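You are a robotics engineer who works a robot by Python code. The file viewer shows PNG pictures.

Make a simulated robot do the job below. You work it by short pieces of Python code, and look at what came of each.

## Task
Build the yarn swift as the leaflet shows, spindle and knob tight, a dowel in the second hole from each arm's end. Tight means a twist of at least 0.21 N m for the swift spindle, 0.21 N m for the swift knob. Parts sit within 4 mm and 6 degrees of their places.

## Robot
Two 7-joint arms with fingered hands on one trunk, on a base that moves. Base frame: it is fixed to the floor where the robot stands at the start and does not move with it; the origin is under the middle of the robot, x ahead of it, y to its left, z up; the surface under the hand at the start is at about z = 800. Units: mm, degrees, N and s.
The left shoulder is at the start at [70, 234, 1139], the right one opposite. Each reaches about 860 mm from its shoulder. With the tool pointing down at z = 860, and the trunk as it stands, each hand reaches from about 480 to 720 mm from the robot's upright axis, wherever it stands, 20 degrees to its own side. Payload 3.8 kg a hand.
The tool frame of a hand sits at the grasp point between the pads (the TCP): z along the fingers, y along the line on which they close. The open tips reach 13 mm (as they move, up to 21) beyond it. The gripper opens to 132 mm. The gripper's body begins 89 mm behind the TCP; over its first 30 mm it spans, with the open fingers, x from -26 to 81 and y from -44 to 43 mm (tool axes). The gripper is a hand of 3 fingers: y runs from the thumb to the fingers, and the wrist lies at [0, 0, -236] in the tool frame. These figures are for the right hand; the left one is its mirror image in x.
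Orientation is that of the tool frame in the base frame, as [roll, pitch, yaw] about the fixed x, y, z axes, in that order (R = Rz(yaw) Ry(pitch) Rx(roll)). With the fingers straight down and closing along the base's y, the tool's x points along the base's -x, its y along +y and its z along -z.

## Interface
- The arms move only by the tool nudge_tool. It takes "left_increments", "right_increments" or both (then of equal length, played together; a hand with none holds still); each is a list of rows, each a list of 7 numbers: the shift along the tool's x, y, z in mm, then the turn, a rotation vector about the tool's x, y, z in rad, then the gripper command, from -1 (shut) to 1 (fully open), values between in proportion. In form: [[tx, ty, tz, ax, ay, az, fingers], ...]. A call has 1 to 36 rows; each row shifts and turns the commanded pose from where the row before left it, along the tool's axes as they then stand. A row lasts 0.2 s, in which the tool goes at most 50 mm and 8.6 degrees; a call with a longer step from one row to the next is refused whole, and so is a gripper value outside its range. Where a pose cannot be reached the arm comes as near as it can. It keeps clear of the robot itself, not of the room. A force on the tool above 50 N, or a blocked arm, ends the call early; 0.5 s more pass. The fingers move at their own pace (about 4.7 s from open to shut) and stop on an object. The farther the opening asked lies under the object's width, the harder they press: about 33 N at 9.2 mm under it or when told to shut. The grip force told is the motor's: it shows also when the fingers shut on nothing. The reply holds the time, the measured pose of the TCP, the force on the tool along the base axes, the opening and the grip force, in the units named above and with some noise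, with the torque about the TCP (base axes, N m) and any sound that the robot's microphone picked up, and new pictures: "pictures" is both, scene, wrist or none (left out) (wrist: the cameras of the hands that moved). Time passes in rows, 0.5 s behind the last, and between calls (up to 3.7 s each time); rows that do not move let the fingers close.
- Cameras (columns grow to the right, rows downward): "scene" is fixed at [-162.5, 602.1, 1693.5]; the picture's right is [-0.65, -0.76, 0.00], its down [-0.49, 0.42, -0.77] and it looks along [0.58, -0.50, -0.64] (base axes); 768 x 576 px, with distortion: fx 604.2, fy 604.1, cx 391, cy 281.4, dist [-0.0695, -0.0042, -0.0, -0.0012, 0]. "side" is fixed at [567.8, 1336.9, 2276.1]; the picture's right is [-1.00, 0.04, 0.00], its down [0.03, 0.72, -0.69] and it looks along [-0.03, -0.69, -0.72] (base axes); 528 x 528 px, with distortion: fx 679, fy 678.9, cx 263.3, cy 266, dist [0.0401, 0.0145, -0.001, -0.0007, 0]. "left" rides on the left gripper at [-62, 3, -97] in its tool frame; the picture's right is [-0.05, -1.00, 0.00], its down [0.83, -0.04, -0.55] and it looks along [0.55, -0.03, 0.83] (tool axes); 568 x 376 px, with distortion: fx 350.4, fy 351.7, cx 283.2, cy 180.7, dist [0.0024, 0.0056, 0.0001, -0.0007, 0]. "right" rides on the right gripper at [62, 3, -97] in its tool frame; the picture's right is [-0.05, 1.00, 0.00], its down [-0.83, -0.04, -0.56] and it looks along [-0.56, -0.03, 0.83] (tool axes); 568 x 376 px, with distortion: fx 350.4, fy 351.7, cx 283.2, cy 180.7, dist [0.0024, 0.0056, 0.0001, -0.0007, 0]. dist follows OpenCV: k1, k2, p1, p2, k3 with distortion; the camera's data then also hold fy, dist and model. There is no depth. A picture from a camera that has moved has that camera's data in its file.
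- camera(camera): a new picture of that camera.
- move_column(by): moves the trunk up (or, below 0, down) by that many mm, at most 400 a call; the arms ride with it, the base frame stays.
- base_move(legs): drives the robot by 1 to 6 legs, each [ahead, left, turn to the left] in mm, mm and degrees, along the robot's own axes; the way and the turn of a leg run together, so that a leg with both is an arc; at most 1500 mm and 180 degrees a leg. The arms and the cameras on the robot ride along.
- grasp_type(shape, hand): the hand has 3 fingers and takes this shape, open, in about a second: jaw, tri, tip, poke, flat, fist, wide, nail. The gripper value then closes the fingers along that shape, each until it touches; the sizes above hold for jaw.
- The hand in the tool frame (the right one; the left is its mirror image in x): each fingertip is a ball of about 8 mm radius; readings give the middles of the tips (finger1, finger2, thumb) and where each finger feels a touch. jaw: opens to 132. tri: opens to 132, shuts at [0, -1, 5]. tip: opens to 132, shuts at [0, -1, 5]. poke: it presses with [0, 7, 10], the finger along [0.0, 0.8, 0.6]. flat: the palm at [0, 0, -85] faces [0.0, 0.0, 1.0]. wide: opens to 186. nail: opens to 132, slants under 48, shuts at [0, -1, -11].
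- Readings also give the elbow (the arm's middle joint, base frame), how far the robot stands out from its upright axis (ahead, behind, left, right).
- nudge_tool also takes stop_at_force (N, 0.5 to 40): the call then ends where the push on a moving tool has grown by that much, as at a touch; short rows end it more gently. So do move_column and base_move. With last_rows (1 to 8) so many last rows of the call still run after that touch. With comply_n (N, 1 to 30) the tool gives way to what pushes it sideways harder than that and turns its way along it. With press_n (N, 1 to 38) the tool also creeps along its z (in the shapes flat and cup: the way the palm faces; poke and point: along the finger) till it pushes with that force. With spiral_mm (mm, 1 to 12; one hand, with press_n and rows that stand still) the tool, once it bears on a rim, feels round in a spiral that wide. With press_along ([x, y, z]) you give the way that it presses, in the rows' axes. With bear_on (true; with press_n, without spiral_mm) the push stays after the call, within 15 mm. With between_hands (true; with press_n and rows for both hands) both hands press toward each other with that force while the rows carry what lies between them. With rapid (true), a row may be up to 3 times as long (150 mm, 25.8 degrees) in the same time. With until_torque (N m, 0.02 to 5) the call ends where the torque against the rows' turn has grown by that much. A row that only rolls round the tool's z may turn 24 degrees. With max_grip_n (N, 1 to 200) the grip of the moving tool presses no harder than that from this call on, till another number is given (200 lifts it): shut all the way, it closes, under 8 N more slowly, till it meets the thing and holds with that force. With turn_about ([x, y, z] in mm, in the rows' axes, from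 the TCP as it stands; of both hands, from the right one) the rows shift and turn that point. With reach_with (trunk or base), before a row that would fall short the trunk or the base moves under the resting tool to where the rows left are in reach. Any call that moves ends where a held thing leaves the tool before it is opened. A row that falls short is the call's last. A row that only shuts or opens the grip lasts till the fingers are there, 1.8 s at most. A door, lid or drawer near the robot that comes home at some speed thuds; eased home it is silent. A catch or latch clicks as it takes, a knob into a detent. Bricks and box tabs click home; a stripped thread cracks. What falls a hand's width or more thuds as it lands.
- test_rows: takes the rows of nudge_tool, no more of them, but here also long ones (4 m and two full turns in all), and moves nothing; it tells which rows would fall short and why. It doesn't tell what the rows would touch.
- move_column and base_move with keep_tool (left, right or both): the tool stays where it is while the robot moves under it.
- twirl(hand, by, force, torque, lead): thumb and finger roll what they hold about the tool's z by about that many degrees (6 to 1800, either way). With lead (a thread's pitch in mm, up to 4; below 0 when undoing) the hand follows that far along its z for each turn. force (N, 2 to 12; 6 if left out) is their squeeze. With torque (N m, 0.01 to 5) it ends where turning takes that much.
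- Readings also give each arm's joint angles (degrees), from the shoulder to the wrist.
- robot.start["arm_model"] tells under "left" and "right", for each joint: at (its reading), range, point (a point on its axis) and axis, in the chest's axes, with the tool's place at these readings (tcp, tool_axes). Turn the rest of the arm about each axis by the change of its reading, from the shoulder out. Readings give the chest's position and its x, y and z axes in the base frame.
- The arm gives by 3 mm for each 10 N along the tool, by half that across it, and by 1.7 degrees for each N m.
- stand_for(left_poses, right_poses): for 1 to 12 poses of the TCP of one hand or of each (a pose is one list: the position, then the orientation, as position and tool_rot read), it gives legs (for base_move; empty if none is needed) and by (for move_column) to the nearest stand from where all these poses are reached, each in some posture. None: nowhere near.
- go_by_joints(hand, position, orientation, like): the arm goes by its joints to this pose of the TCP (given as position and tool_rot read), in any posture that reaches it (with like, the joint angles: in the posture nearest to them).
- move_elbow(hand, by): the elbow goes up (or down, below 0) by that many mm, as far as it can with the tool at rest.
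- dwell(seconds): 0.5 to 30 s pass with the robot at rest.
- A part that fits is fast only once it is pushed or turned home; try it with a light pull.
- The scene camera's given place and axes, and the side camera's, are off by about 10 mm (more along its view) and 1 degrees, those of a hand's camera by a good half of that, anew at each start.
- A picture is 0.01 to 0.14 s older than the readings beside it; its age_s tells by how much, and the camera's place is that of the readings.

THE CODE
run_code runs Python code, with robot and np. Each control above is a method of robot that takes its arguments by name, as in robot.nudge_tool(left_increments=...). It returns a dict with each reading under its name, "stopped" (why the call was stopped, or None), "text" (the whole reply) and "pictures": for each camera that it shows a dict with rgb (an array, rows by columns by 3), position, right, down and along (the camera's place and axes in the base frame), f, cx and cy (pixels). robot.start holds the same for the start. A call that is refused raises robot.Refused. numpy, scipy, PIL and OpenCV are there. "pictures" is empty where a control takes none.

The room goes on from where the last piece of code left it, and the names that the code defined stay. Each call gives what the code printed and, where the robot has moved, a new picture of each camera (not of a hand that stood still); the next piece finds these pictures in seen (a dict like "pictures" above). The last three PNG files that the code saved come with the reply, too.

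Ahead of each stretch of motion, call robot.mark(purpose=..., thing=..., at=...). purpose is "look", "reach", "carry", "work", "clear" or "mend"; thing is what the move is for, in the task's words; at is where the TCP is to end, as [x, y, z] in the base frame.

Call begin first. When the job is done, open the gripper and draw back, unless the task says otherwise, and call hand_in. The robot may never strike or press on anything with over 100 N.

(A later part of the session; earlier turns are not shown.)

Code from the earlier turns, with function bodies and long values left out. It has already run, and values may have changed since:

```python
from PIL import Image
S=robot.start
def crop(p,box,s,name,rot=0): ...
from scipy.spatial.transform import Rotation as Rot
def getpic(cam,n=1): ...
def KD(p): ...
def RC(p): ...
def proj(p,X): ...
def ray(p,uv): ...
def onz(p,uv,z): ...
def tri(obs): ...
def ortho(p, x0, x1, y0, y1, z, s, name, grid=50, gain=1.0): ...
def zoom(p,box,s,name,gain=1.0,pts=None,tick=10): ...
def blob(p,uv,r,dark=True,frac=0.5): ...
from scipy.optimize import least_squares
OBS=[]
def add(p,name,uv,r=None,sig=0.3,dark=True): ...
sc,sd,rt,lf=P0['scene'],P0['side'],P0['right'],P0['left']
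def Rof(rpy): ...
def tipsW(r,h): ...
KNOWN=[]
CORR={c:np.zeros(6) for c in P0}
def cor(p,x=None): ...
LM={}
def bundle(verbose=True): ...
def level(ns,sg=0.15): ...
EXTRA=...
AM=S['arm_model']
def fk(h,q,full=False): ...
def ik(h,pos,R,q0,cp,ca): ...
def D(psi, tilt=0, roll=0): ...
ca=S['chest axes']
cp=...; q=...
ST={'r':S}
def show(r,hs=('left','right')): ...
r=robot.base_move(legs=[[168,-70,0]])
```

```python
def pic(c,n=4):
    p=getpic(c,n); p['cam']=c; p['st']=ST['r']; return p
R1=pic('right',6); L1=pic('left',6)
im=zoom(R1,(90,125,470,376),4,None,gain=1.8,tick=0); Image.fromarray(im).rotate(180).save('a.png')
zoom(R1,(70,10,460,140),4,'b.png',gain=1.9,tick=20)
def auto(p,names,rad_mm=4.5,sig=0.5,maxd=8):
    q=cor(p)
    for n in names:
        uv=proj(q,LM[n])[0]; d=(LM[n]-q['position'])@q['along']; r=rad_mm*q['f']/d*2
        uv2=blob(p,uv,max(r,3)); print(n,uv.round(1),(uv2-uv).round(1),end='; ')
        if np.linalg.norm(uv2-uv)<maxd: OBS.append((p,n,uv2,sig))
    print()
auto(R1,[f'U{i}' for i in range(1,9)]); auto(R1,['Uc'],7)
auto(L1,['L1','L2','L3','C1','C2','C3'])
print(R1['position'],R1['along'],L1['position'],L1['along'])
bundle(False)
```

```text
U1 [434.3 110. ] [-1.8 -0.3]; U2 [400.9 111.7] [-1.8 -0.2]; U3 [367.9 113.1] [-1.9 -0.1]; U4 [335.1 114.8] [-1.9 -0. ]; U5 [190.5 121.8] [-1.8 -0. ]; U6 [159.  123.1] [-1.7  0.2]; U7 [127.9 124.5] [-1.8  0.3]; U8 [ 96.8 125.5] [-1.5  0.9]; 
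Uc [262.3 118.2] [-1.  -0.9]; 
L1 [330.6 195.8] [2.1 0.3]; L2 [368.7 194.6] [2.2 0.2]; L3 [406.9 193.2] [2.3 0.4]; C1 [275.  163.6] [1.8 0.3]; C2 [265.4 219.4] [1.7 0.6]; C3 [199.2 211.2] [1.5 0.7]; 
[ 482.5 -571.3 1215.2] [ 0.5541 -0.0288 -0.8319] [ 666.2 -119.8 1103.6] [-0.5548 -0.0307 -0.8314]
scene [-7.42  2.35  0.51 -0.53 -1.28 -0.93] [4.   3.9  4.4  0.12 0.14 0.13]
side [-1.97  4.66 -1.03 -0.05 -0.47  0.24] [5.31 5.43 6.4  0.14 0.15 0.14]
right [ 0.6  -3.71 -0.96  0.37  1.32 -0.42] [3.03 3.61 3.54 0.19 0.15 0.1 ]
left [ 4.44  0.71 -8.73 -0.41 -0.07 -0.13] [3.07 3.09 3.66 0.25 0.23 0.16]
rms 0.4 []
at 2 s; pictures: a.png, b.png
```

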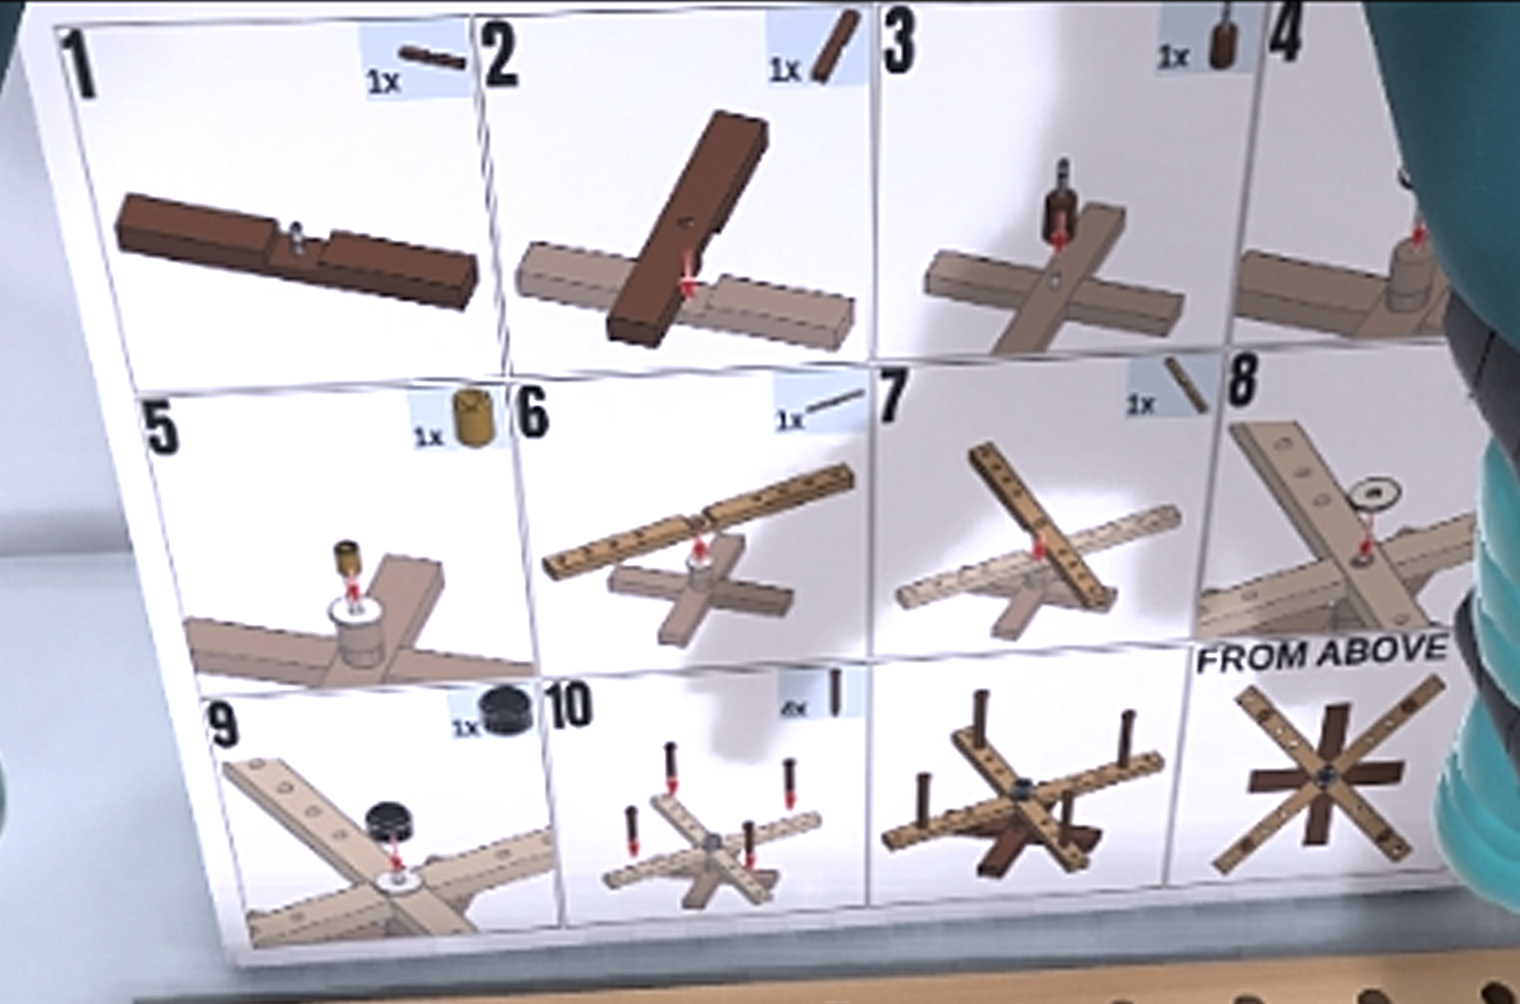

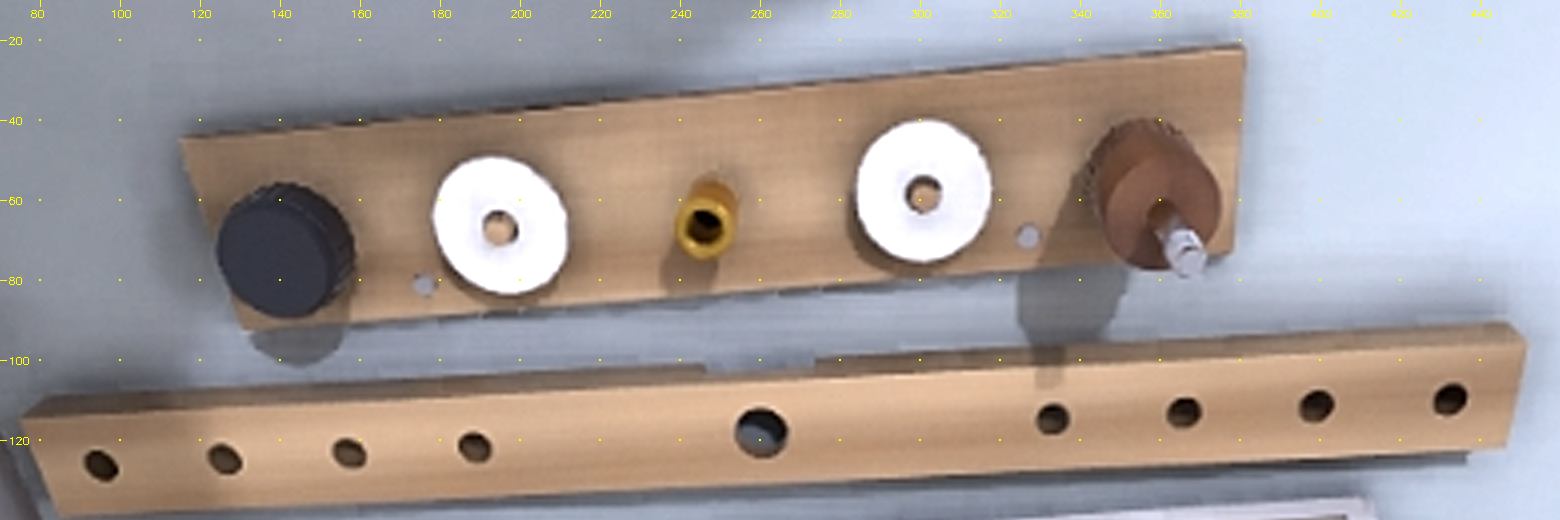

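```python
from scipy.spatial.transform import Slerp
MNT={'left':[],'right':[]}
def addmount(r,h,p):
    R=Rof(r[h+'_tool_rot']); MNT[h].append((R.T@(p['position']-np.array(r[h+'_position'])),R.T@RC(p).T))
for h,a,b in (('left',lf,L1),('right',rt,R1)): addmount(S,h,a); addmount(ST['r'],h,b)
def mount(h):
    nom=np.array([62. if h=='right' else -62.,3,-97])
    t=np.clip(np.mean([m[0] for m in MNT[h]]+[nom]*6,0),nom-.5,nom+.5)
    return t,Rot.from_matrix([m[1] for m in MNT[h]]).mean().as_matrix()
def toolof(p):
    t,M=mount(p['cam']); R=RC(p).T@M.T; return p['position']-R@t,R
def pose(h):
    p=dict(robot.camera(camera=h)['pictures'][h]); p['cam']=h; return toolof(p)
def rpy(R): return Rot.from_matrix(R).as_euler('xyz',degrees=True)
GR={'left':1.0,'right':1.0}
def gv(w): return float(np.clip(-1+2*w/132,-1,1))
def path(h,wps,n=None,v=38,w=6.5,rad=60,start=None):
    p0,R0=start or pose(h)
    Ps=[p0]+[np.array(a[0],float) for a in wps]; Rs=[R0]
    for a in wps: Rs.append(Rs[-1] if a[1] is None else a[1])
    seg=[max(np.linalg.norm(Ps[i+1]-Ps[i]),np.degrees(Rot.from_matrix(Rs[i].T@Rs[i+1]).magnitude())*v/w,1e-3) for i in range(len(Ps)-1)]
    cs=np.r_[0,np.cumsum(seg)]; L=cs[-1]; sl=Slerp(cs,Rot.from_matrix(Rs))
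    lin=lambda s:np.array([np.interp(s,cs,[p[k] for p in Ps]) for k in range(3)])
    def at(s):
        for i in range(1,len(Ps)-1):
            d=min(rad,seg[i-1]/2,seg[i]/2)
            if abs(s-cs[i])<d:
                t=(s-cs[i]+d)/(2*d); return (1-t)**2*lin(cs[i]-d)+2*t*(1-t)*Ps[i]+t*t*lin(cs[i]+d)
        return lin(s)
    n=max(n or 0,int(np.ceil(L/v*1.34)),2)
    t=(np.arange(n)+.5)/n; vel=np.minimum(1,np.minimum(t,1-t)/0.25); s=np.minimum(np.cumsum(vel)/vel.sum()*L,L)
    return (p0,R0),[(at(x),sl(x).as_matrix()) for x in s]
def torows(st,ps,g):
    rows=[]; p,R=st
    for i,(p2,R2) in enumerate(ps):
        rows.append([*map(float,R.T@(p2-p)),*map(float,Rot.from_matrix(R.T@R2).as_rotvec()),float(g[i] if np.ndim(g) else g)]); p,R=p2,R2
    return rows
def rows_to(h,wps,width=None,**k):
    if width is not None: GR[h]=gv(width)
    st,ps=path(h,wps,**k); return torows(st,ps,GR[h])
def still(h,n,width=None):
    if width is not None: GR[h]=gv(width)
    return [[0,0,0,0,0,0,GR[h]] for i in range(n)]
def after(r,hs):
    show(r,hs)
    for h in hs:
        p=dict(robot.camera(camera=h)['pictures'][h]); p['cam']=h; addmount(r,h,p); a,R=toolof(p); print('   ',h,'pose',a.round(1),rpy(R).round(2),'q',r[h+'_joint angles'])
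    return r
def run(left=None,right=None,**k):
    a={}
    if left and right:
        n=max(len(left),len(right)); left=left+[[0]*6+[left[-1][6]]]*(n-len(left)); right=right+[[0]*6+[right[-1][6]]]*(n-len(right))
    if left: a['left_increments']=left
    if right: a['right_increments']=right
    return after(robot.nudge_tool(**a,**k),[h for h,x in(('left',left),('right',right)) if x])
def test(left=None,right=None):
    a={}
    if left: a['left_increments']=left
    if right: a['right_increments']=right
    t=robot.test_rows(**a)['text']; print(t); return 'fall short' not in t
rows=rows_to('left',[([590,250,990],D(245)),([572,418,905],D(270))],width=66)
print(len(rows))
if test(left=rows):
    robot.mark(purpose='reach',thing='upper swift foot',at=[572,418,905])
    run(left=rows)
    robot.mark(purpose='reach',thing='swift foot with the bolt',at=[700,-260,1010])
    r=robot.go_by_joints(hand='right',position=[700,-260,1010],orientation=[180,0,-90],like=[120,62,-88,92,-69,86,50]); after(r,['right'])
```

```text
21
every row is in reach
left fingertips at the last pose, as now bent (base frame): [[497.0, 431.0, 899.0], [497.0, 407.0, 899.0], [646.0, 419.0, 900.0]]
t 6.3 stopped: None
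left [571.1, 417.9, 904.8] [-179.8, -0.1, -90.0] F [0.1, -0.3, -0.2] T [-0.02, -0.01, -0.01] w 66.3 g 0.1
   left joints allow a turn about the tool's z of : [180.0, -150.0]
    left pose [570.3 418.8 904.9] [-179.82   -0.09  -90.05] q [88.8, 109.6, -80.0, 106.7, -76.6, 73.9, 16.9]
t 10.2 stopped: None
right [700.5, -259.2, 1008.8] [-180.0, 0.1, -89.9] F [-0.1, -0.1, 0.6] T [0.0, -0.02, -0.01] w 131.8 g 0.0
    right pose [ 700.  -260.5 1011.2] [-179.92   -0.    -89.92] q [121.2, 65.2, -86.1, 91.4, -71.8, 89.5, 51.6]
at 10 s; pictures: scene, right, left, side
```

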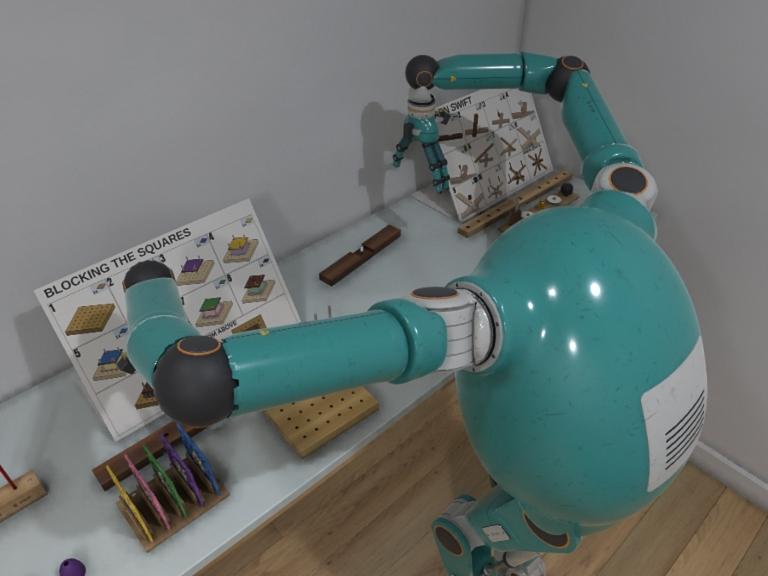

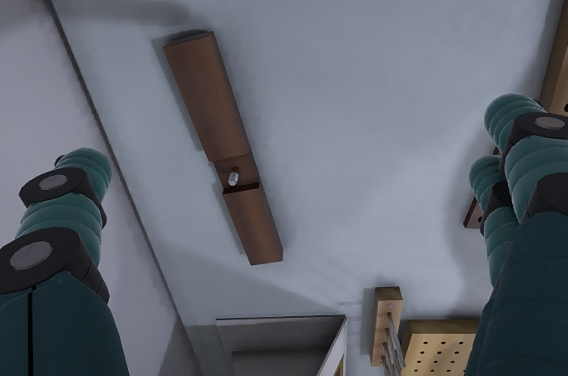

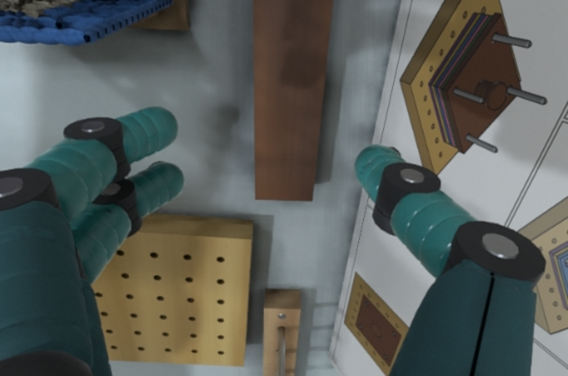

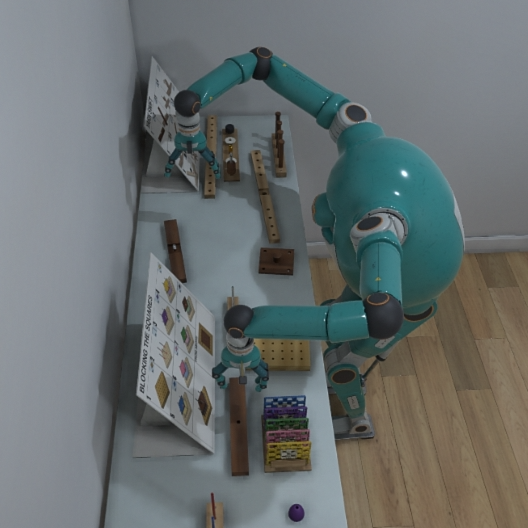

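```python
R2=pic('right',6); L2=pic('left',6); SC2=pic('scene',6)
print(ST['r']['left_fingertips'])
zoom(R2,(140,20,500,376),3.5,'a.png',gain=2.0,tick=20,pts=proj(cor(R2),[LM[n] for n in ['B00','B50','B54']]))
zoom(L2,(0,0,568,376),2.8,'b.png',gain=1.7,tick=20,pts=proj(cor(L2),[LM[n] for n in ['B00','B50','Fh']]+list(tipsW(ST['r'],'left'))))
zoom(SC2,(310,215,410,295),10,'c.png',gain=2)
```

```text
[[-11.4, 40.5, 5.5], [11.5, 41.0, 4.8], [0.0, -41.5, 4.3]]
at 10 s; pictures: a.png, b.png, c.png
```

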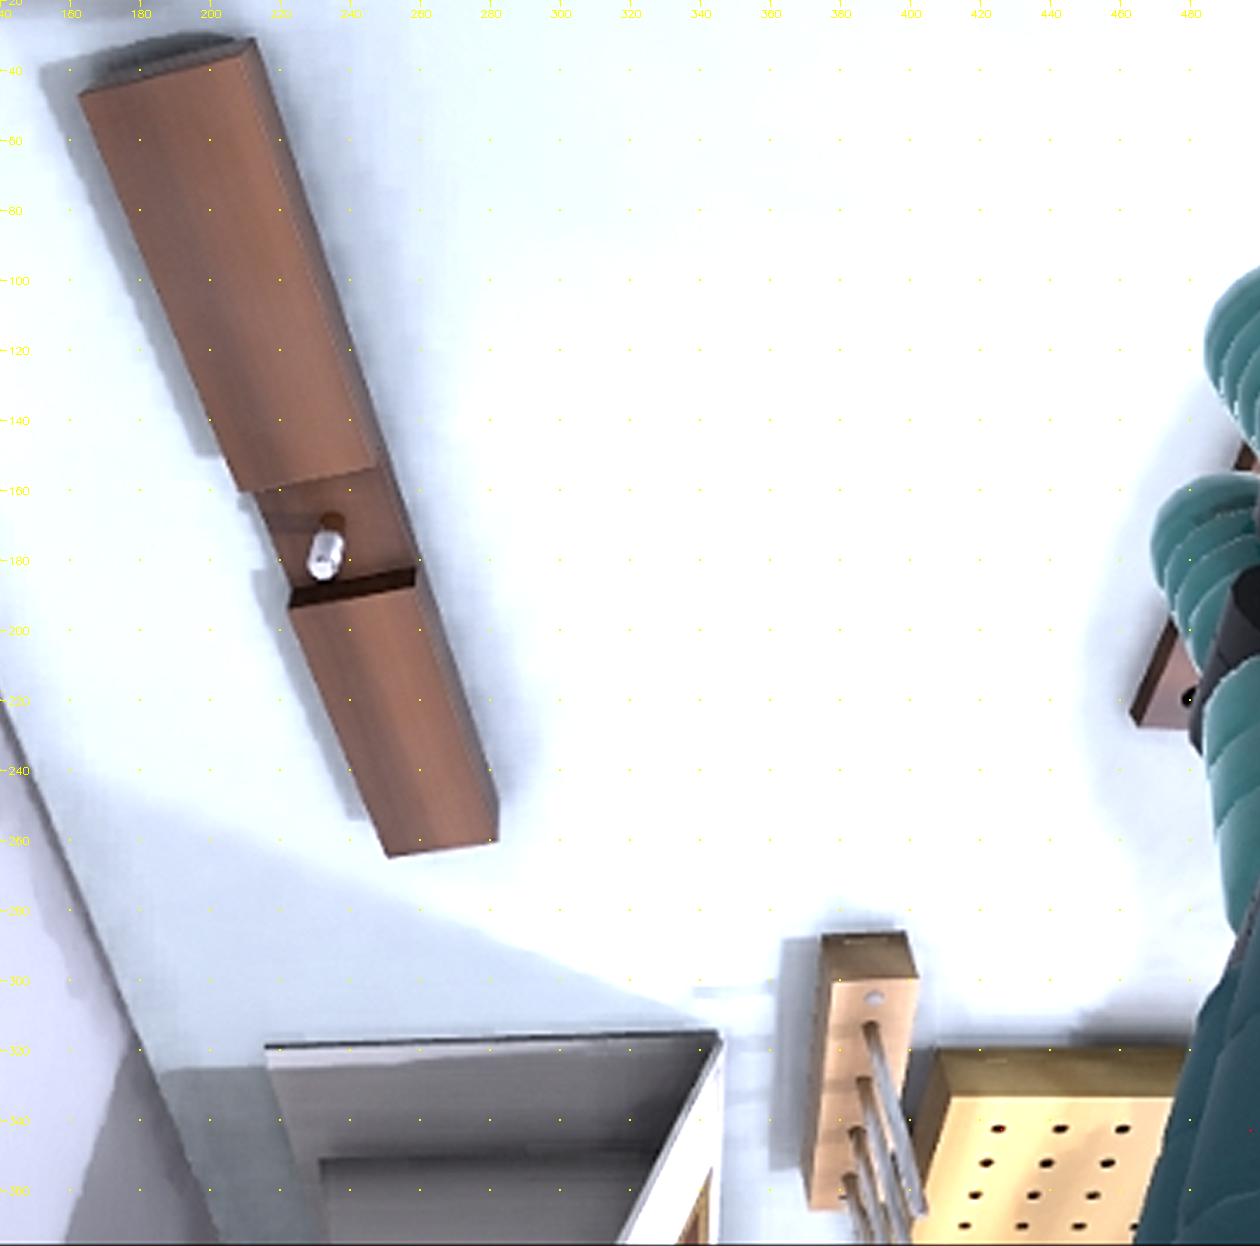

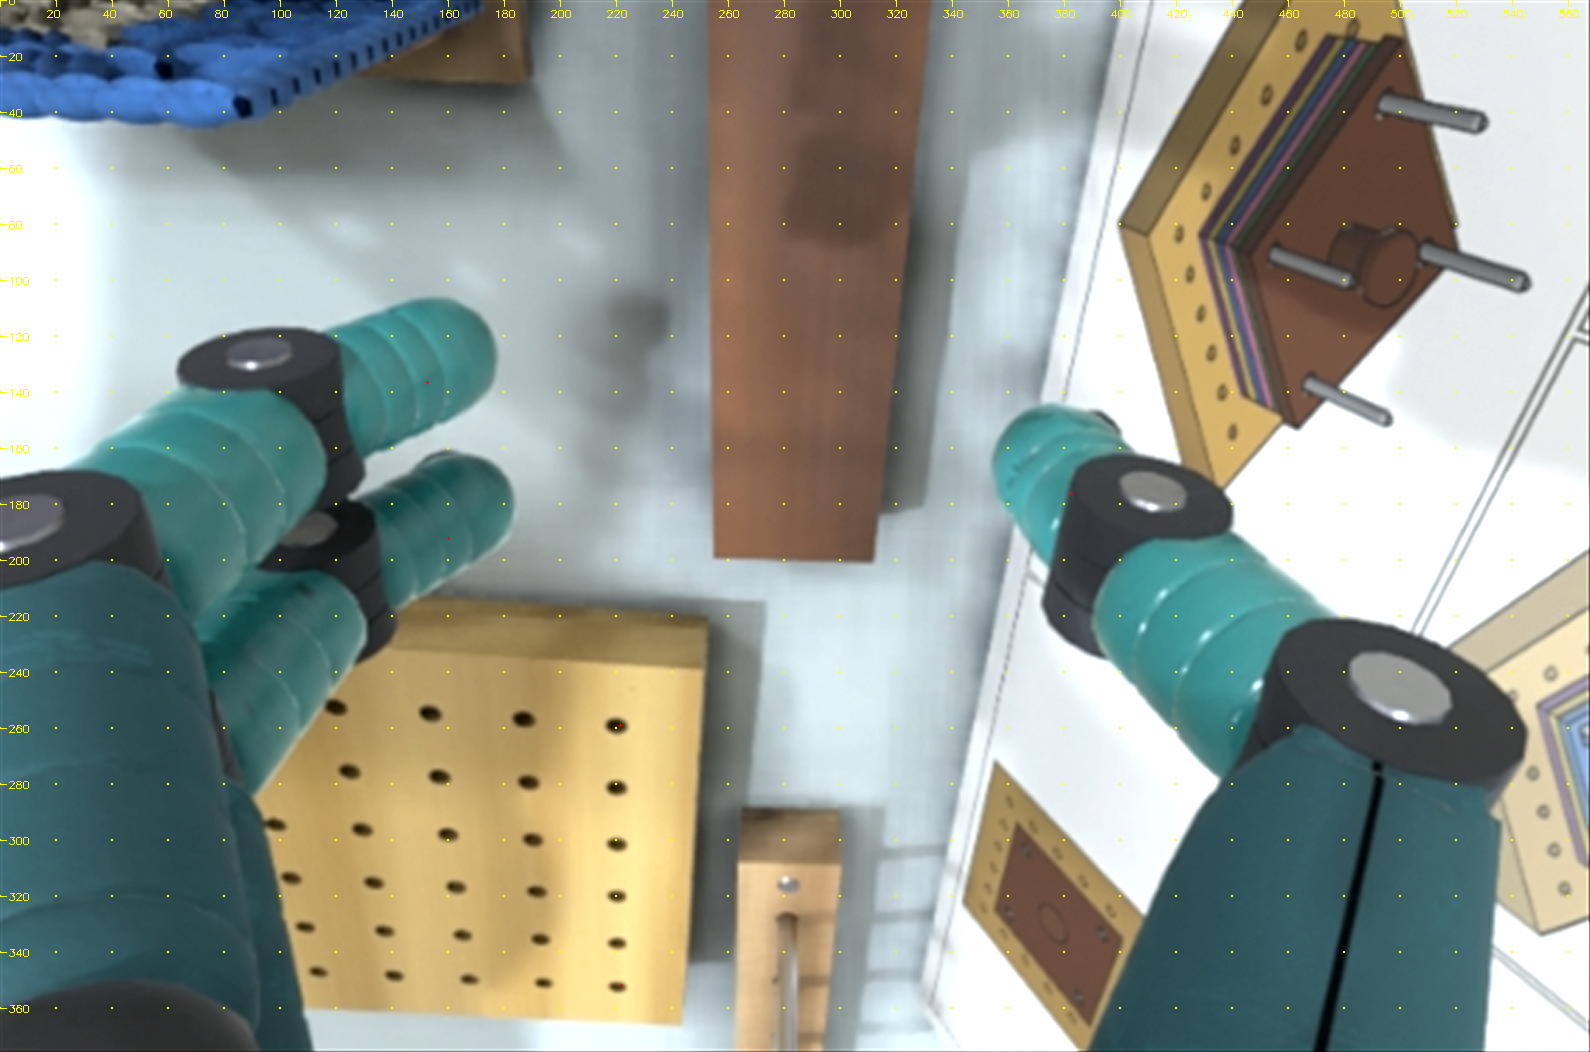

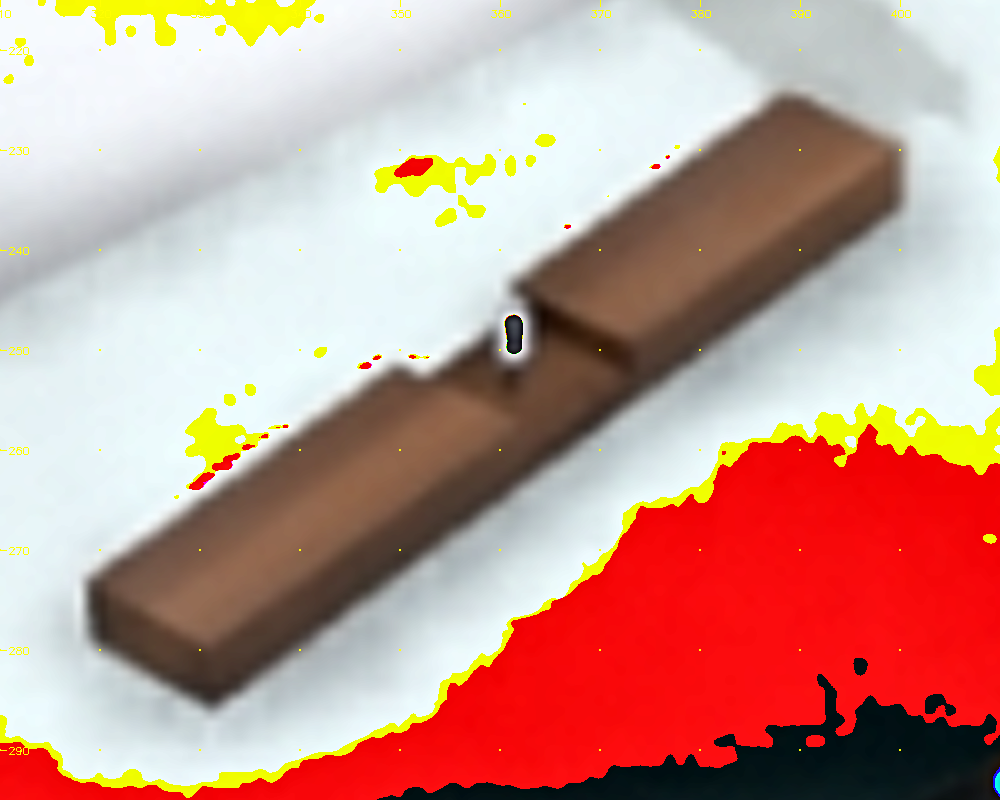

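```python
STAND0=np.zeros(3)
rt['s0']=True; lf['s0']=True
def cor(p,x=None,s0=None):
    x=CORR[p['cam']] if x is None else x
    R=RC(p); q=dict(p); q['position']=p['position']+x[:3]@R
    R2_=Rot.from_rotvec(np.radians(x[3:])).as_matrix()@R
    if p.get('s0'):
        s0=STAND0 if s0 is None else s0
        Z=Rot.from_euler('z',s0[2],degrees=True).as_matrix(); q['position']=Z@q['position']+[s0[0],s0[1],0]; R2_=R2_@Z.T
    q['right'],q['down'],q['along']=R2_; return q
def bundle(verbose=False):
    cams=['scene','side','right','left']
    cnt={}
    for o in OBS: cnt.setdefault(o[1],[]).append(o)
    names=[n for n in cnt if len(cnt[n])>1]
    X0=[tri([(cor(o[0]),o[2]) for o in cnt[n]])[0] for n in names]
    pics={}
    for o in OBS:
        if o[1] in names: pics.setdefault(id(o[0]),[]).append(o)
    def f(x,lab=None):
        C={c:x[6*i:6*i+6] for i,c in enumerate(cams)}; L=dict(zip(names,x[27:].reshape(-1,3))); res=[]
        for os in pics.values():
            p=os[0][0]; q=cor(p,C[p['cam']],x[24:27])
            e=(proj(q,[L[o[1]] for o in os])-np.array([o[2] for o in os]))
            if lab is not None: lab+= [(p['cam'],o[1],ee.round(1).tolist()) for o,ee in zip(os,e) if np.abs(ee).max()>2.2*o[3]]
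            res.append((e/np.array([o[3] for o in os])[:,None]).ravel())
        for p,X,uv,sg in KNOWN:
            e=proj(cor(p,C[p['cam']]),X)[0]-uv; res.append(e/sg)
            if lab is not None: lab.append((p['cam'],'known',e.round(1).tolist()))
        for c in cams: res.append(C[c]/(np.array([7,7,12,.7,.7,.7]) if c in('scene','side') else np.array([4,4,6,.5,.5,.5])))
        res.append(x[24:27]/[3,3,.2])
        for g in EXTRA: res.append(np.atleast_1d(g(L)))
        return np.concatenate(res)
    s=least_squares(f,np.r_[np.concatenate([CORR[c] for c in cams]),STAND0,np.ravel(X0)],loss='soft_l1',f_scale=2)
    cov=np.linalg.inv(s.jac.T@s.jac); sdv=np.sqrt(np.diag(cov))
    for i,c in enumerate(cams):
        CORR[c]=s.x[6*i:6*i+6]; print(c,CORR[c].round(2),sdv[6*i:6*i+6].round(2))
    STAND0[:]=s.x[24:27]; print('stand0',STAND0.round(2))
    LM.update(dict(zip(names,s.x[27:].reshape(-1,3))))
    lab=[]; r=f(s.x,lab); print('rms',np.sqrt((r**2).mean()).round(2),lab)
    if verbose:
        for n,e in zip(names,sdv[27:].reshape(-1,3)):
            if verbose is True or n in verbose: print(n,LM[n].round(1),e.round(1))
for i in range(6):
    for j in range(6):
        n=f'B{i}{j}'
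        if n not in LM: LM[n]=LM['B00']+(LM['B50']-LM['B00'])*i/5+(LM['B05']-LM['B00'])*j/5
new=['B03','B52','B20','B22']
auto(sc,new,3,0.3); auto(sd,new,3,0.3)
auto(L2,new+['B00','B50','B54'],2.5,.4); auto(R2,['B50','B52','B20','B22'],3.5,.4)
for n,a,b in [('A1',(162.3,47),(388.7,224)),('A2',(210.3,35),(400.2,229.7)),('A3',(250.6,264.8),(318.5,273.2)),('A4',(282.6,260.3),(330.8,280.2)),('A5',(222.3,193.7),(361,243.7)),('A6',(258.8,187),(373,250))]:
    add(R2,n,a,None,.6); add(SC2,n,b,None,.5)
add(sd,'A1',(163.6,220.7),None,.5); add(sd,'A2',(175.7,218.8),None,.5)
add(L2,'F1',(312.2,200.7),None,.5); add(sd,'F1',(228.8,377.3),None,.5); add(sc,'F1',(223.7,390.3),None,.5)
add(L2,'F2',(254.8,199),None,.5); add(sd,'F2',(244.3,376.9),None,.5); add(sc,'F2',(235,403),None,.6)
add(L2,'blue',(84,40),None,3); add(sc,'blue',(177,423.5),None,1); add(sd,'blue',(264.3,397),None,1)
add(R2,'bolt',(232,181.5),None,.8); add(SC2,'bolt',(361.4,246),None,.8)
add(R2,'Abot',(212.8,30.7),None,.6); add(SC2,'Abot',(400.2,235.6),None,.6)
add(R1,'W1',(300.9,57.6),None,.4); add(R1,'W2',(195.2,66.2),None,.4)
EXTRA.append(level(new+['B00']))
bundle(['A1','A2','A3','A4','A5','A6','Abot','bolt','F1','F2','Fh','blue','L1','L8','U1','U8','W1','W2','B00','B50','B05'])
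```

```text
B03 [288.6 418.5] [-0.  0.]; B52 [337.  376.7] [-0.  -0.1]; B20 [289.6 380.4] [ 0.1 -0. ]; B22 [304.2 396.2] [ 0.1 -0.1]; 
B03 [282.1 358.3] [ 0.1 -0. ]; B52 [272.1 321.1] [-0.1  0. ]; B20 [253.7 342.9] [ 0.1 -0. ]; B22 [272.4 343. ] [-0.  -0.1]; 
B03 [121.3 252.8] [-1.6 -0.3]; B52 [169.  349.4] [-1.6  0.3]; B20 [221.7 301.3] [-1.6  0.1]; B22 [161.5 298. ] [-1.7 -0.1]; B00 [221.5 259.1] [-1.6 -0. ]; B50 [221.9 351.8] [-1.6  0.5]; B54 [115.3 346.9] [-1.8  0. ]; 
B50 [426.1 342.6] [-0.9 -0.2]; B52 [461.5 342.7] [-0.9 -0.2]; B20 [416.3 370.2] [-0.8 -0.2]; B22 [449.  370.5] [-0.8 -0.2]; 
scene [-0.78  1.65 -1.09 -0.5  -0.95 -0.87] [2.49 3.5  3.12 0.11 0.11 0.11]
side [ 1.34  2.55 -1.74  0.02 -0.37  0.49] [4.84 4.58 4.49 0.12 0.14 0.14]
right [ 0.7  -3.58  1.54  0.57  1.09 -0.3 ] [1.23 2.61 3.07 0.14 0.13 0.09]
left [ 3.67  0.71 -9.38 -0.5  -0.14  0.2 ] [1.47 2.12 3.02 0.14 0.18 0.12]
stand0 [-0.66 -1.29  0.04]
rms 0.81 [('scene', 'A5', [-4.2, -1.0]), ('scene', 'A6', [-5.3, -0.7])]
L1 [ 457.8 -188.4  810.9] [0.9 0.6 3.6]
L8 [ 499.2 -605.9  810.9] [1.5 0.9 3.6]
U1 [ 660.  -406.4  810.9] [1.4 0.7 3.6]
U8 [ 656.4 -824.8  810.9] [2.  1.3 3.6]
B00 [534.1 285.9 817.9] [0.8 1.  3.5]
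B05 [409.2 291.  817.9] [0.8 0.9 3.5]
B50 [529.  160.9 817.9] [0.7 1.  3.5]
Fh [577.4 471.1 815. ] [1.3 1.4 3.9]
W2 [ 590.1 -682.8  812.3] [1.7 1.  3.7]
W1 [ 588.1 -563.2  812.3] [1.6 0.8 3.7]
A1 [ 802.4 -260.7  812.5] [0.9 1.5 3.7]
A2 [ 762.5 -267.1  812.2] [0.9 1.5 3.7]
A3 [761.5  -4.7 812.4] [1.  1.5 3.7]
A4 [722.2 -10.4 812.3] [0.9 1.5 3.7]
A5 [ 771.4 -129.   834.3] [1.2 2.1 4.1]
A6 [ 735.8 -133.3  832. ] [1.  1.8 3.9]
F1 [599.7 340.7 812.5] [0.9 1.4 3.8]
F2 [559.7 339.9 812.2] [0.9 1.4 3.8]
blue [513.8 459.6 899.4] [1.4 1.2 3.9]
bolt [ 762.7 -136.2  825.6] [1.1 1.8 4. ]
Abot [ 763.7 -266.8  793.6] [1.  1.5 4.1]
at 10 s; pictures: none, as the robot has not moved
```

```python
OBS[:]=[o for o in OBS if o[1] not in('A5','A6')]
bundle(['A1','A2','A3','A4','Abot','bolt','F1','F2','Fh','blue','L1','L8','U1','U8'])
def ball(q,c,r,n=24):
    d=c-q['position']; d/=np.linalg.norm(d); a=np.cross(d,[.3,.5,.8]); a/=np.linalg.norm(a); b=np.cross(d,a); t=np.linspace(0,2*np.pi,n,endpoint=False)
    return proj(q,c+r*(np.outer(np.cos(t),a)+np.outer(np.sin(t),b)))
def tipsP(p):
    a,R=toolof(p); return a+np.array(p['st'][p['cam']+'_fingertips'])@R.T
def balls(q,T,n=24): return np.vstack([ball(q,c,8,n) for c in T])
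SD2=pic('side',6)
a=zoom(R2,(0,60,568,260),2.6,None,gain=1.6,tick=20,pts=balls(cor(R2),tipsP(R2)))
b=zoom(L2,(0,60,568,260),2.6,None,gain=1.6,tick=20,pts=balls(cor(L2),tipsP(L2)))
Image.fromarray(np.vstack([a,b])).save('a.png')
a=zoom(SC2,(385,145,455,200),9,None,gain=1.6,pts=balls(cor(SC2),tipsP(R2),12))
b=zoom(SD2,(160,135,230,190),9,None,gain=1.6,pts=balls(cor(SD2),tipsP(R2),12))
lf['st']=S; rt['st']=S
c=zoom(sc,(395,240,475,295),9,None,gain=1.6,pts=balls(cor(sc),tipsP(lf)+[*STAND0[:2],0],12))
d=zoom(sc,(577,120,637,175),9,None,gain=1.6,pts=balls(cor(sc),tipsP(rt)+[*STAND0[:2],0],12))
Image.fromarray(np.vstack([np.hstack([a,b]),np.hstack([c,d])])).save('b.png')
```

```text
scene [-2.63  2.14 -0.04 -0.51 -1.03 -0.82] [2.49 3.48 3.09 0.11 0.11 0.11]
side [ 1.48  3.79 -1.77 -0.01 -0.36  0.49] [4.83 4.63 4.51 0.12 0.14 0.13]
right [ 0.32 -2.38  1.38  0.44  1.1  -0.25] [1.22 2.53 3.03 0.13 0.13 0.09]
left [ 3.76  0.57 -8.97 -0.52 -0.15  0.2 ] [1.47 2.1  2.97 0.14 0.18 0.12]
stand0 [-0.48 -1.09  0.01]
rms 0.32 []
L1 [ 457.9 -188.5  810.5] [0.9 0.6 3.5]
L8 [ 499.4 -606.6  810.5] [1.5 0.9 3.5]
U1 [ 660.1 -406.7  810.5] [1.4 0.7 3.5]
U8 [ 656.8 -825.9  810.5] [2.  1.3 3.5]
Fh [577.5 470.8 814. ] [1.2 1.4 3.9]
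A1 [ 803.  -260.4  812.6] [0.9 1.5 3.7]
A2 [ 763.1 -266.8  812.1] [0.9 1.5 3.7]
A3 [761.6  -4.5 812.4] [1.  1.5 3.6]
A4 [722.4 -10.2 812.2] [0.9 1.4 3.6]
F1 [599.9 340.4 811.7] [0.9 1.4 3.7]
F2 [559.8 339.7 811.4] [0.9 1.4 3.7]
blue [513.8 459.5 898.8] [1.4 1.2 3.8]
bolt [ 763.  -135.8  825.6] [1.1 1.8 3.9]
Abot [ 764.3 -266.5  793.4] [0.9 1.5 4. ]
at 10 s; pictures: a.png, b.png
```

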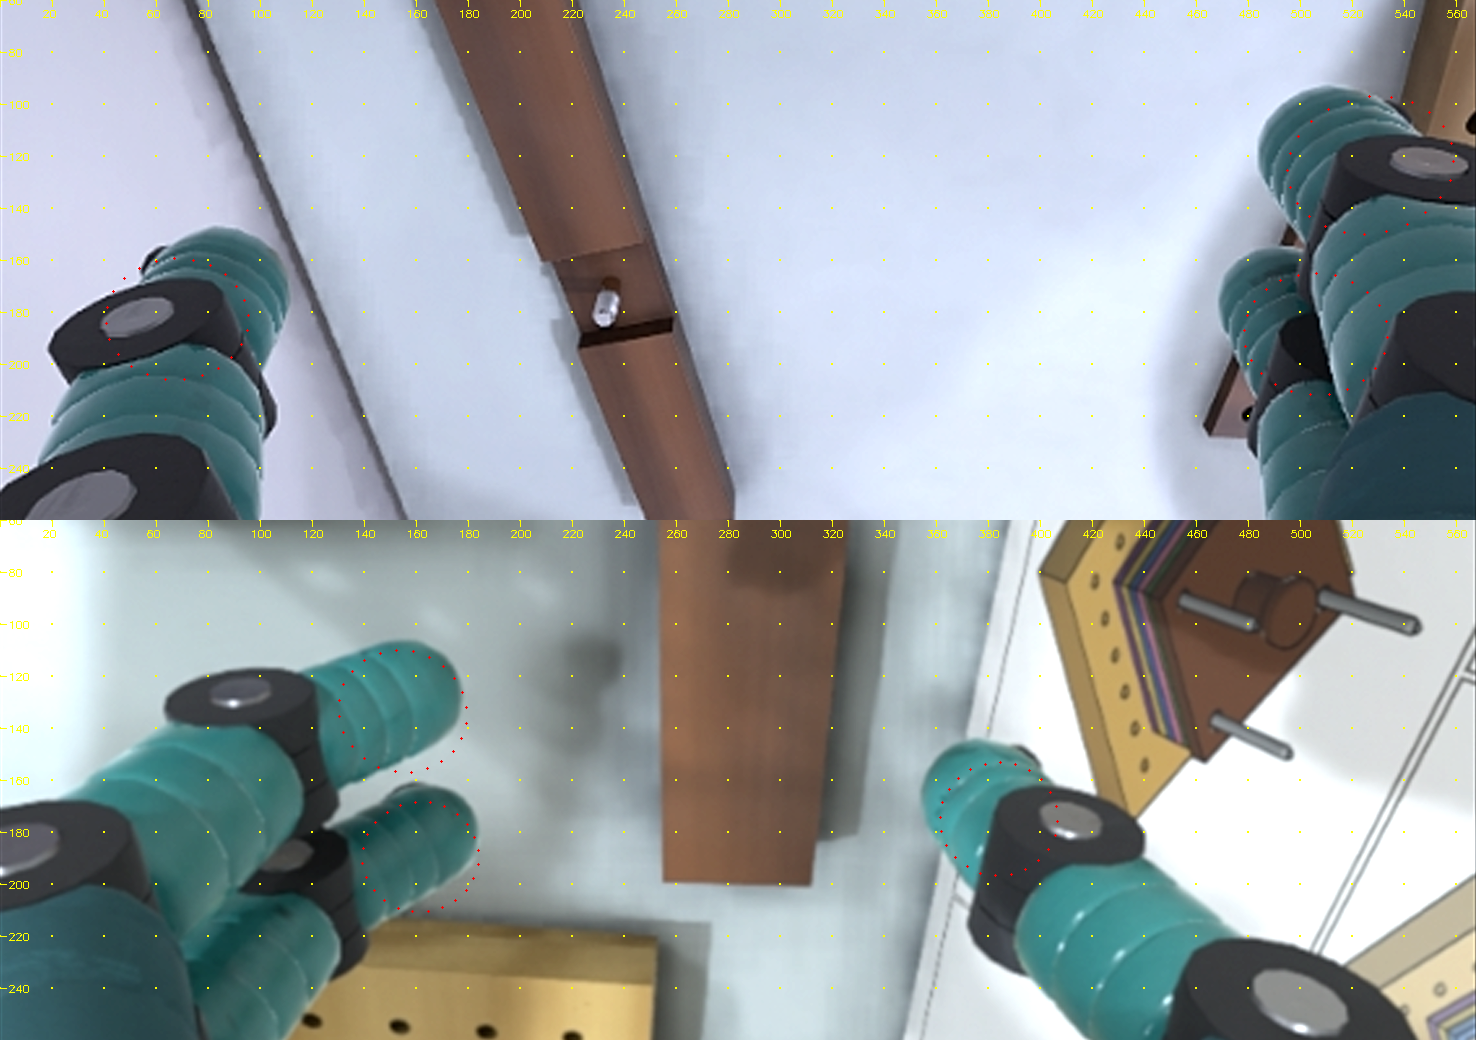

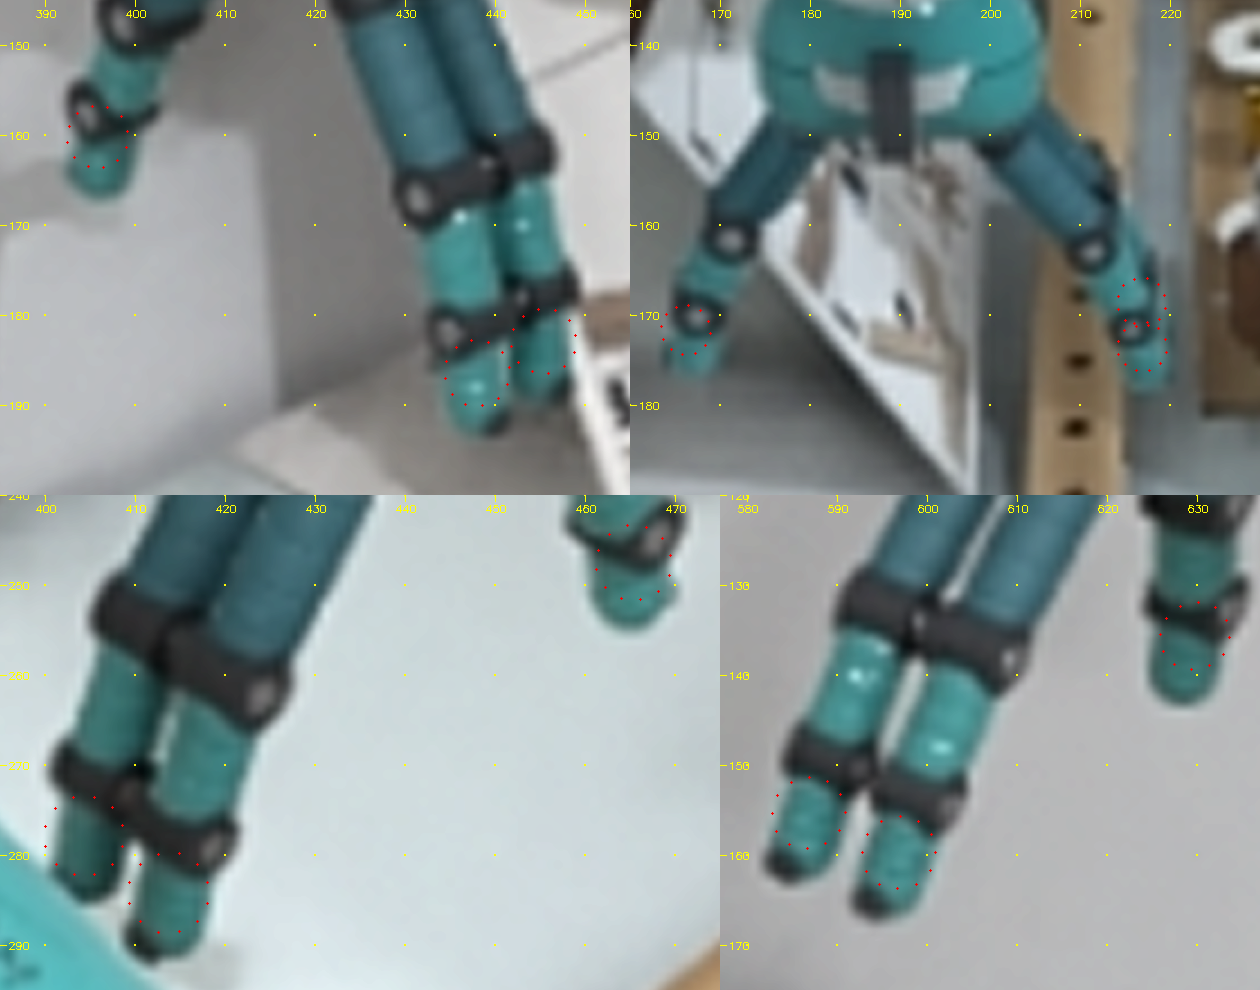

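```python
def known(p,T,uvs,sg):
    pr=proj(cor(p),T)
    for uv in uvs:
        i=np.linalg.norm(pr+[0,2.5]-uv,axis=1).argmin(); KNOWN.append((p,T[i],np.array(uv,float),sg))
known(SC2,tipsP(R2),[(396,163.2),(438,189.5),(445.2,186.2)],.5)
known(SD2,tipsP(R2),[(166.6,173.8),(217,175.8)],.5)
known(sc,tipsP(lf)+[*STAND0[:2],0],[(404.8,280.6),(414,287.3),(465,250.6)],.5)
known(sc,tipsP(rt)+[*STAND0[:2],0],[(586.5,158.6),(596,163),(628.5,139.3)],.5)
bundle(['A1','A2','A3','A4','Abot','bolt','F1','F2','Fh','blue','L1','L8','U1','U8'])
a=zoom(R2,(0,60,568,260),2.6,None,gain=1.6,tick=20,pts=balls(cor(R2),tipsP(R2),48))
b=zoom(L2,(0,60,568,260),2.6,None,gain=1.6,tick=20,pts=balls(cor(L2),tipsP(L2),48))
Image.fromarray(np.vstack([a,b])).save('a.png')
print(onz(cor(L2),[(253,2),(333,2),(312.2,200.7),(254.8,199)],LM['F1'][2]))
```

```text
scene [-3.37 -2.81 -5.1  -0.55 -1.05 -0.82] [1.81 1.85 1.59 0.09 0.09 0.06]
side [ 2.31 -0.18 -7.34 -0.04 -0.34  0.49] [4.24 3.49 3.5  0.1  0.12 0.1 ]
right [ 0.27  2.19 -5.03  0.44  1.12 -0.23] [1.16 1.34 1.03 0.13 0.13 0.08]
left [  4.     4.7  -15.6   -0.54  -0.12   0.22] [1.34 0.93 0.79 0.13 0.17 0.09]
stand0 [-0.53 -0.97  0.01]
rms 0.36 [('scene', 'known', [-0.1, -0.1]), ('scene', 'known', [-0.1, -0.0]), ('scene', 'known', [0.1, -0.3]), ('side', 'known', [-0.1, -0.1]), ('side', 'known', [0.0, -0.3]), ('scene', 'known', [-0.4, 0.5]), ('scene', 'known', [-0.2, 0.1]), ('scene', 'known', [0.2, 0.0]), ('scene', 'known', [-0.4, 0.1]), ('scene', 'known', [0.1, 0.1]), ('scene', 'known', [0.4, -0.4])]
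L1 [ 458.2 -188.5  818.1] [0.5 0.6 0.9]
L8 [ 499.8 -606.9  818.1] [0.8 0.8 0.9]
U1 [ 660.5 -406.9  818.1] [0.8 0.6 0.9]
U8 [ 657.3 -826.4  818.1] [1.2 1.1 0.9]
Fh [577.6 471.1 821.8] [1.1 1.1 1.7]
A1 [ 803.2 -260.1  820.6] [0.8 0.9 1.5]
A2 [ 763.3 -266.5  820. ] [0.8 0.9 1.5]
A3 [761.8  -4.2 820.3] [0.9 1.1 1.3]
A4 [722.6  -9.9 820. ] [0.9 1.1 1.3]
F1 [600.  340.7 819.4] [0.9 1.2 1.6]
F2 [559.9 340.  819.2] [0.8 1.2 1.7]
blue [513.9 459.8 906.5] [1.3 1.  1.8]
bolt [ 763.2 -135.5  833.6] [1.  1.4 2. ]
Abot [ 764.5 -266.2  801.3] [0.9 0.9 2.1]
[[557.8805456  462.66380538 819.40988583]
 [598.17956079 464.87219976 819.40988583]
 [600.06304684 340.69357528 819.40988583]
 [559.98017526 340.04561187 819.40988583]]
at 10 s; pictures: a.png
```

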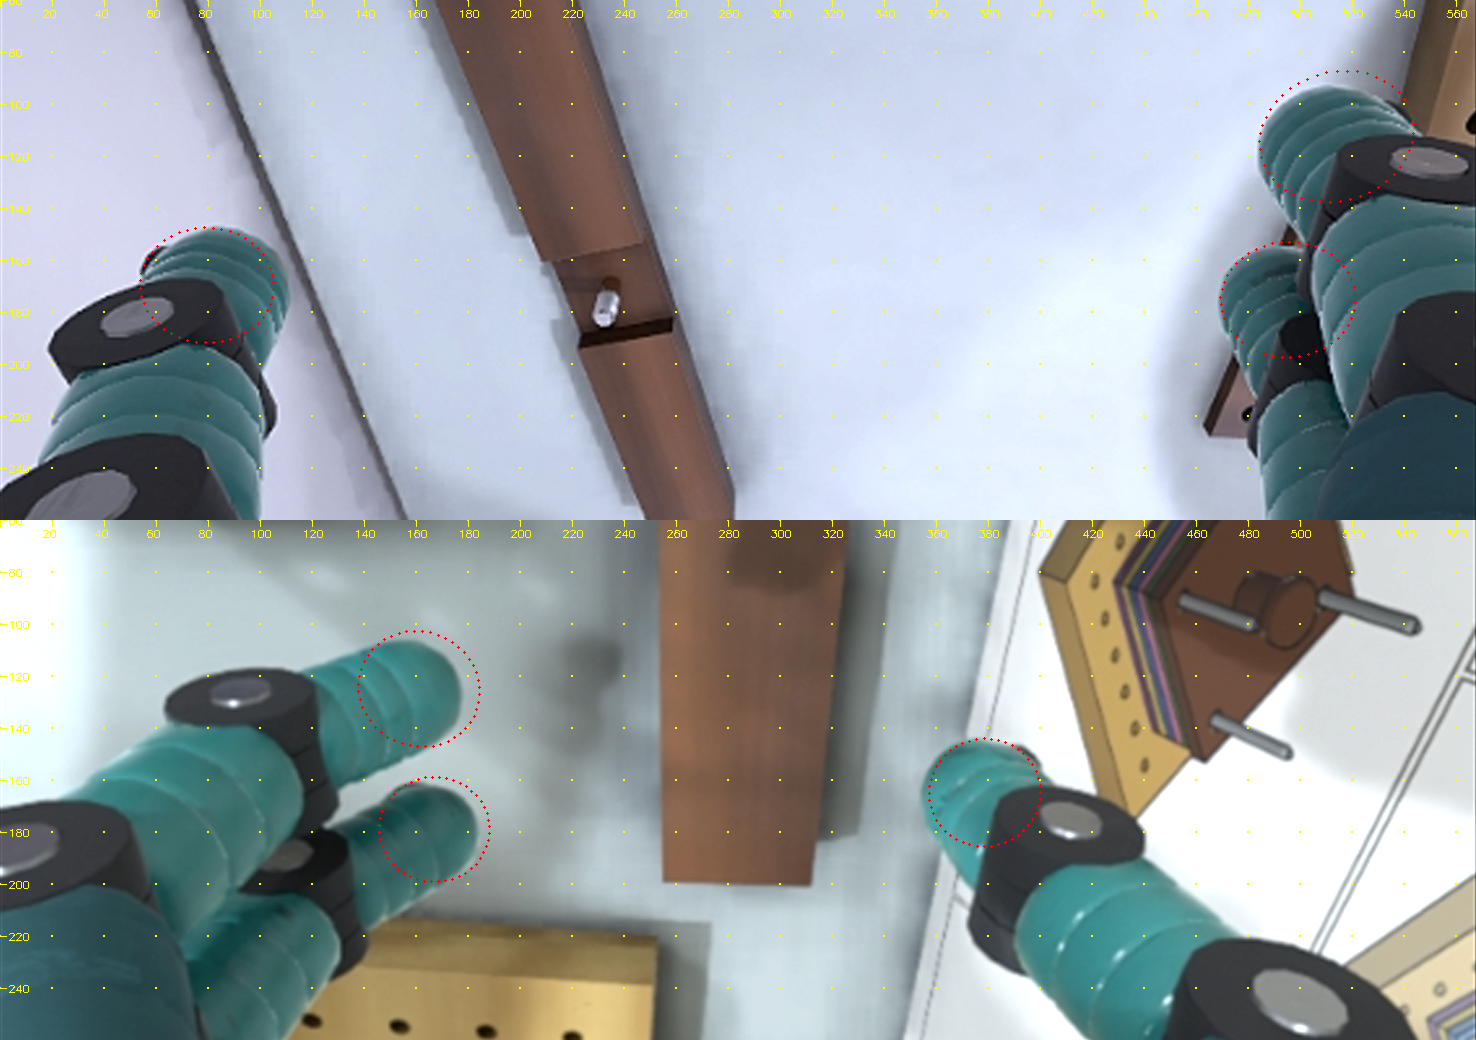

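```python
def U(a): return np.array([np.cos(np.radians(a)),np.sin(np.radians(a)),0])
def Z(p,z): return np.array([p[0],p[1],z],float)
A0=np.array([762.7,-135.2,820]); B0=np.array([577.8,470.4,820])
gA=A0+44*U(279.1); gB=B0+50*U(270.9)
rr=rows_to('right',[(Z(gA,880),D(279.1)),(Z(gA,816),None)],width=62,n=16,rad=40)
lr=rows_to('left',[(Z(gB,860),D(270.9)),(Z(gB,816),None)],width=60,n=16,rad=15)
if test(lr,rr):
    robot.mark(purpose='reach',thing='both swift feet',at=Z(gA,816).tolist())
    r=run(lr,rr)
    R3=pic('right'); L3=pic('left')
```

```text
every row is in reach
left fingertips at the last pose, as now bent (base frame): [[538.0, 432.0, 811.0], [538.0, 408.0, 811.0], [621.0, 421.0, 812.0]]
right fingertips at the last pose, as now bent (base frame): [[698.0, -202.0, 810.0], [694.0, -178.0, 810.0], [843.0, -166.0, 811.0]]
t 13.7 stopped: None
left [579.2, 420.9, 816.2] [-179.9, 0.0, -89.1] F [-0.4, 0.1, 0.7] T [-0.01, 0.01, -0.01] w 60.0 g 0.1
right [768.8, -178.2, 815.4] [-179.9, 0.2, -81.0] F [0.1, -0.2, 0.8] T [-0.03, -0.01, 0.03] w 61.4 g 0.0
   left joints allow a turn about the tool's z of : [190.0, -150.0]
   right joints allow a turn about the tool's z of : [130.0, -210.0]
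    left pose [578.8 420.1 816.2] [-179.88   -0.08  -89.13] q [87.8, 102.6, -92.3, 103.0, -80.9, 60.8, 18.6]
    right pose [ 768.8 -178.4  814.5] [179.9    0.22 -81.06] q [105.0, 39.8, -89.8, 66.2, -82.4, 74.4, 39.0]
at 14 s; pictures: scene, right, left, side
```

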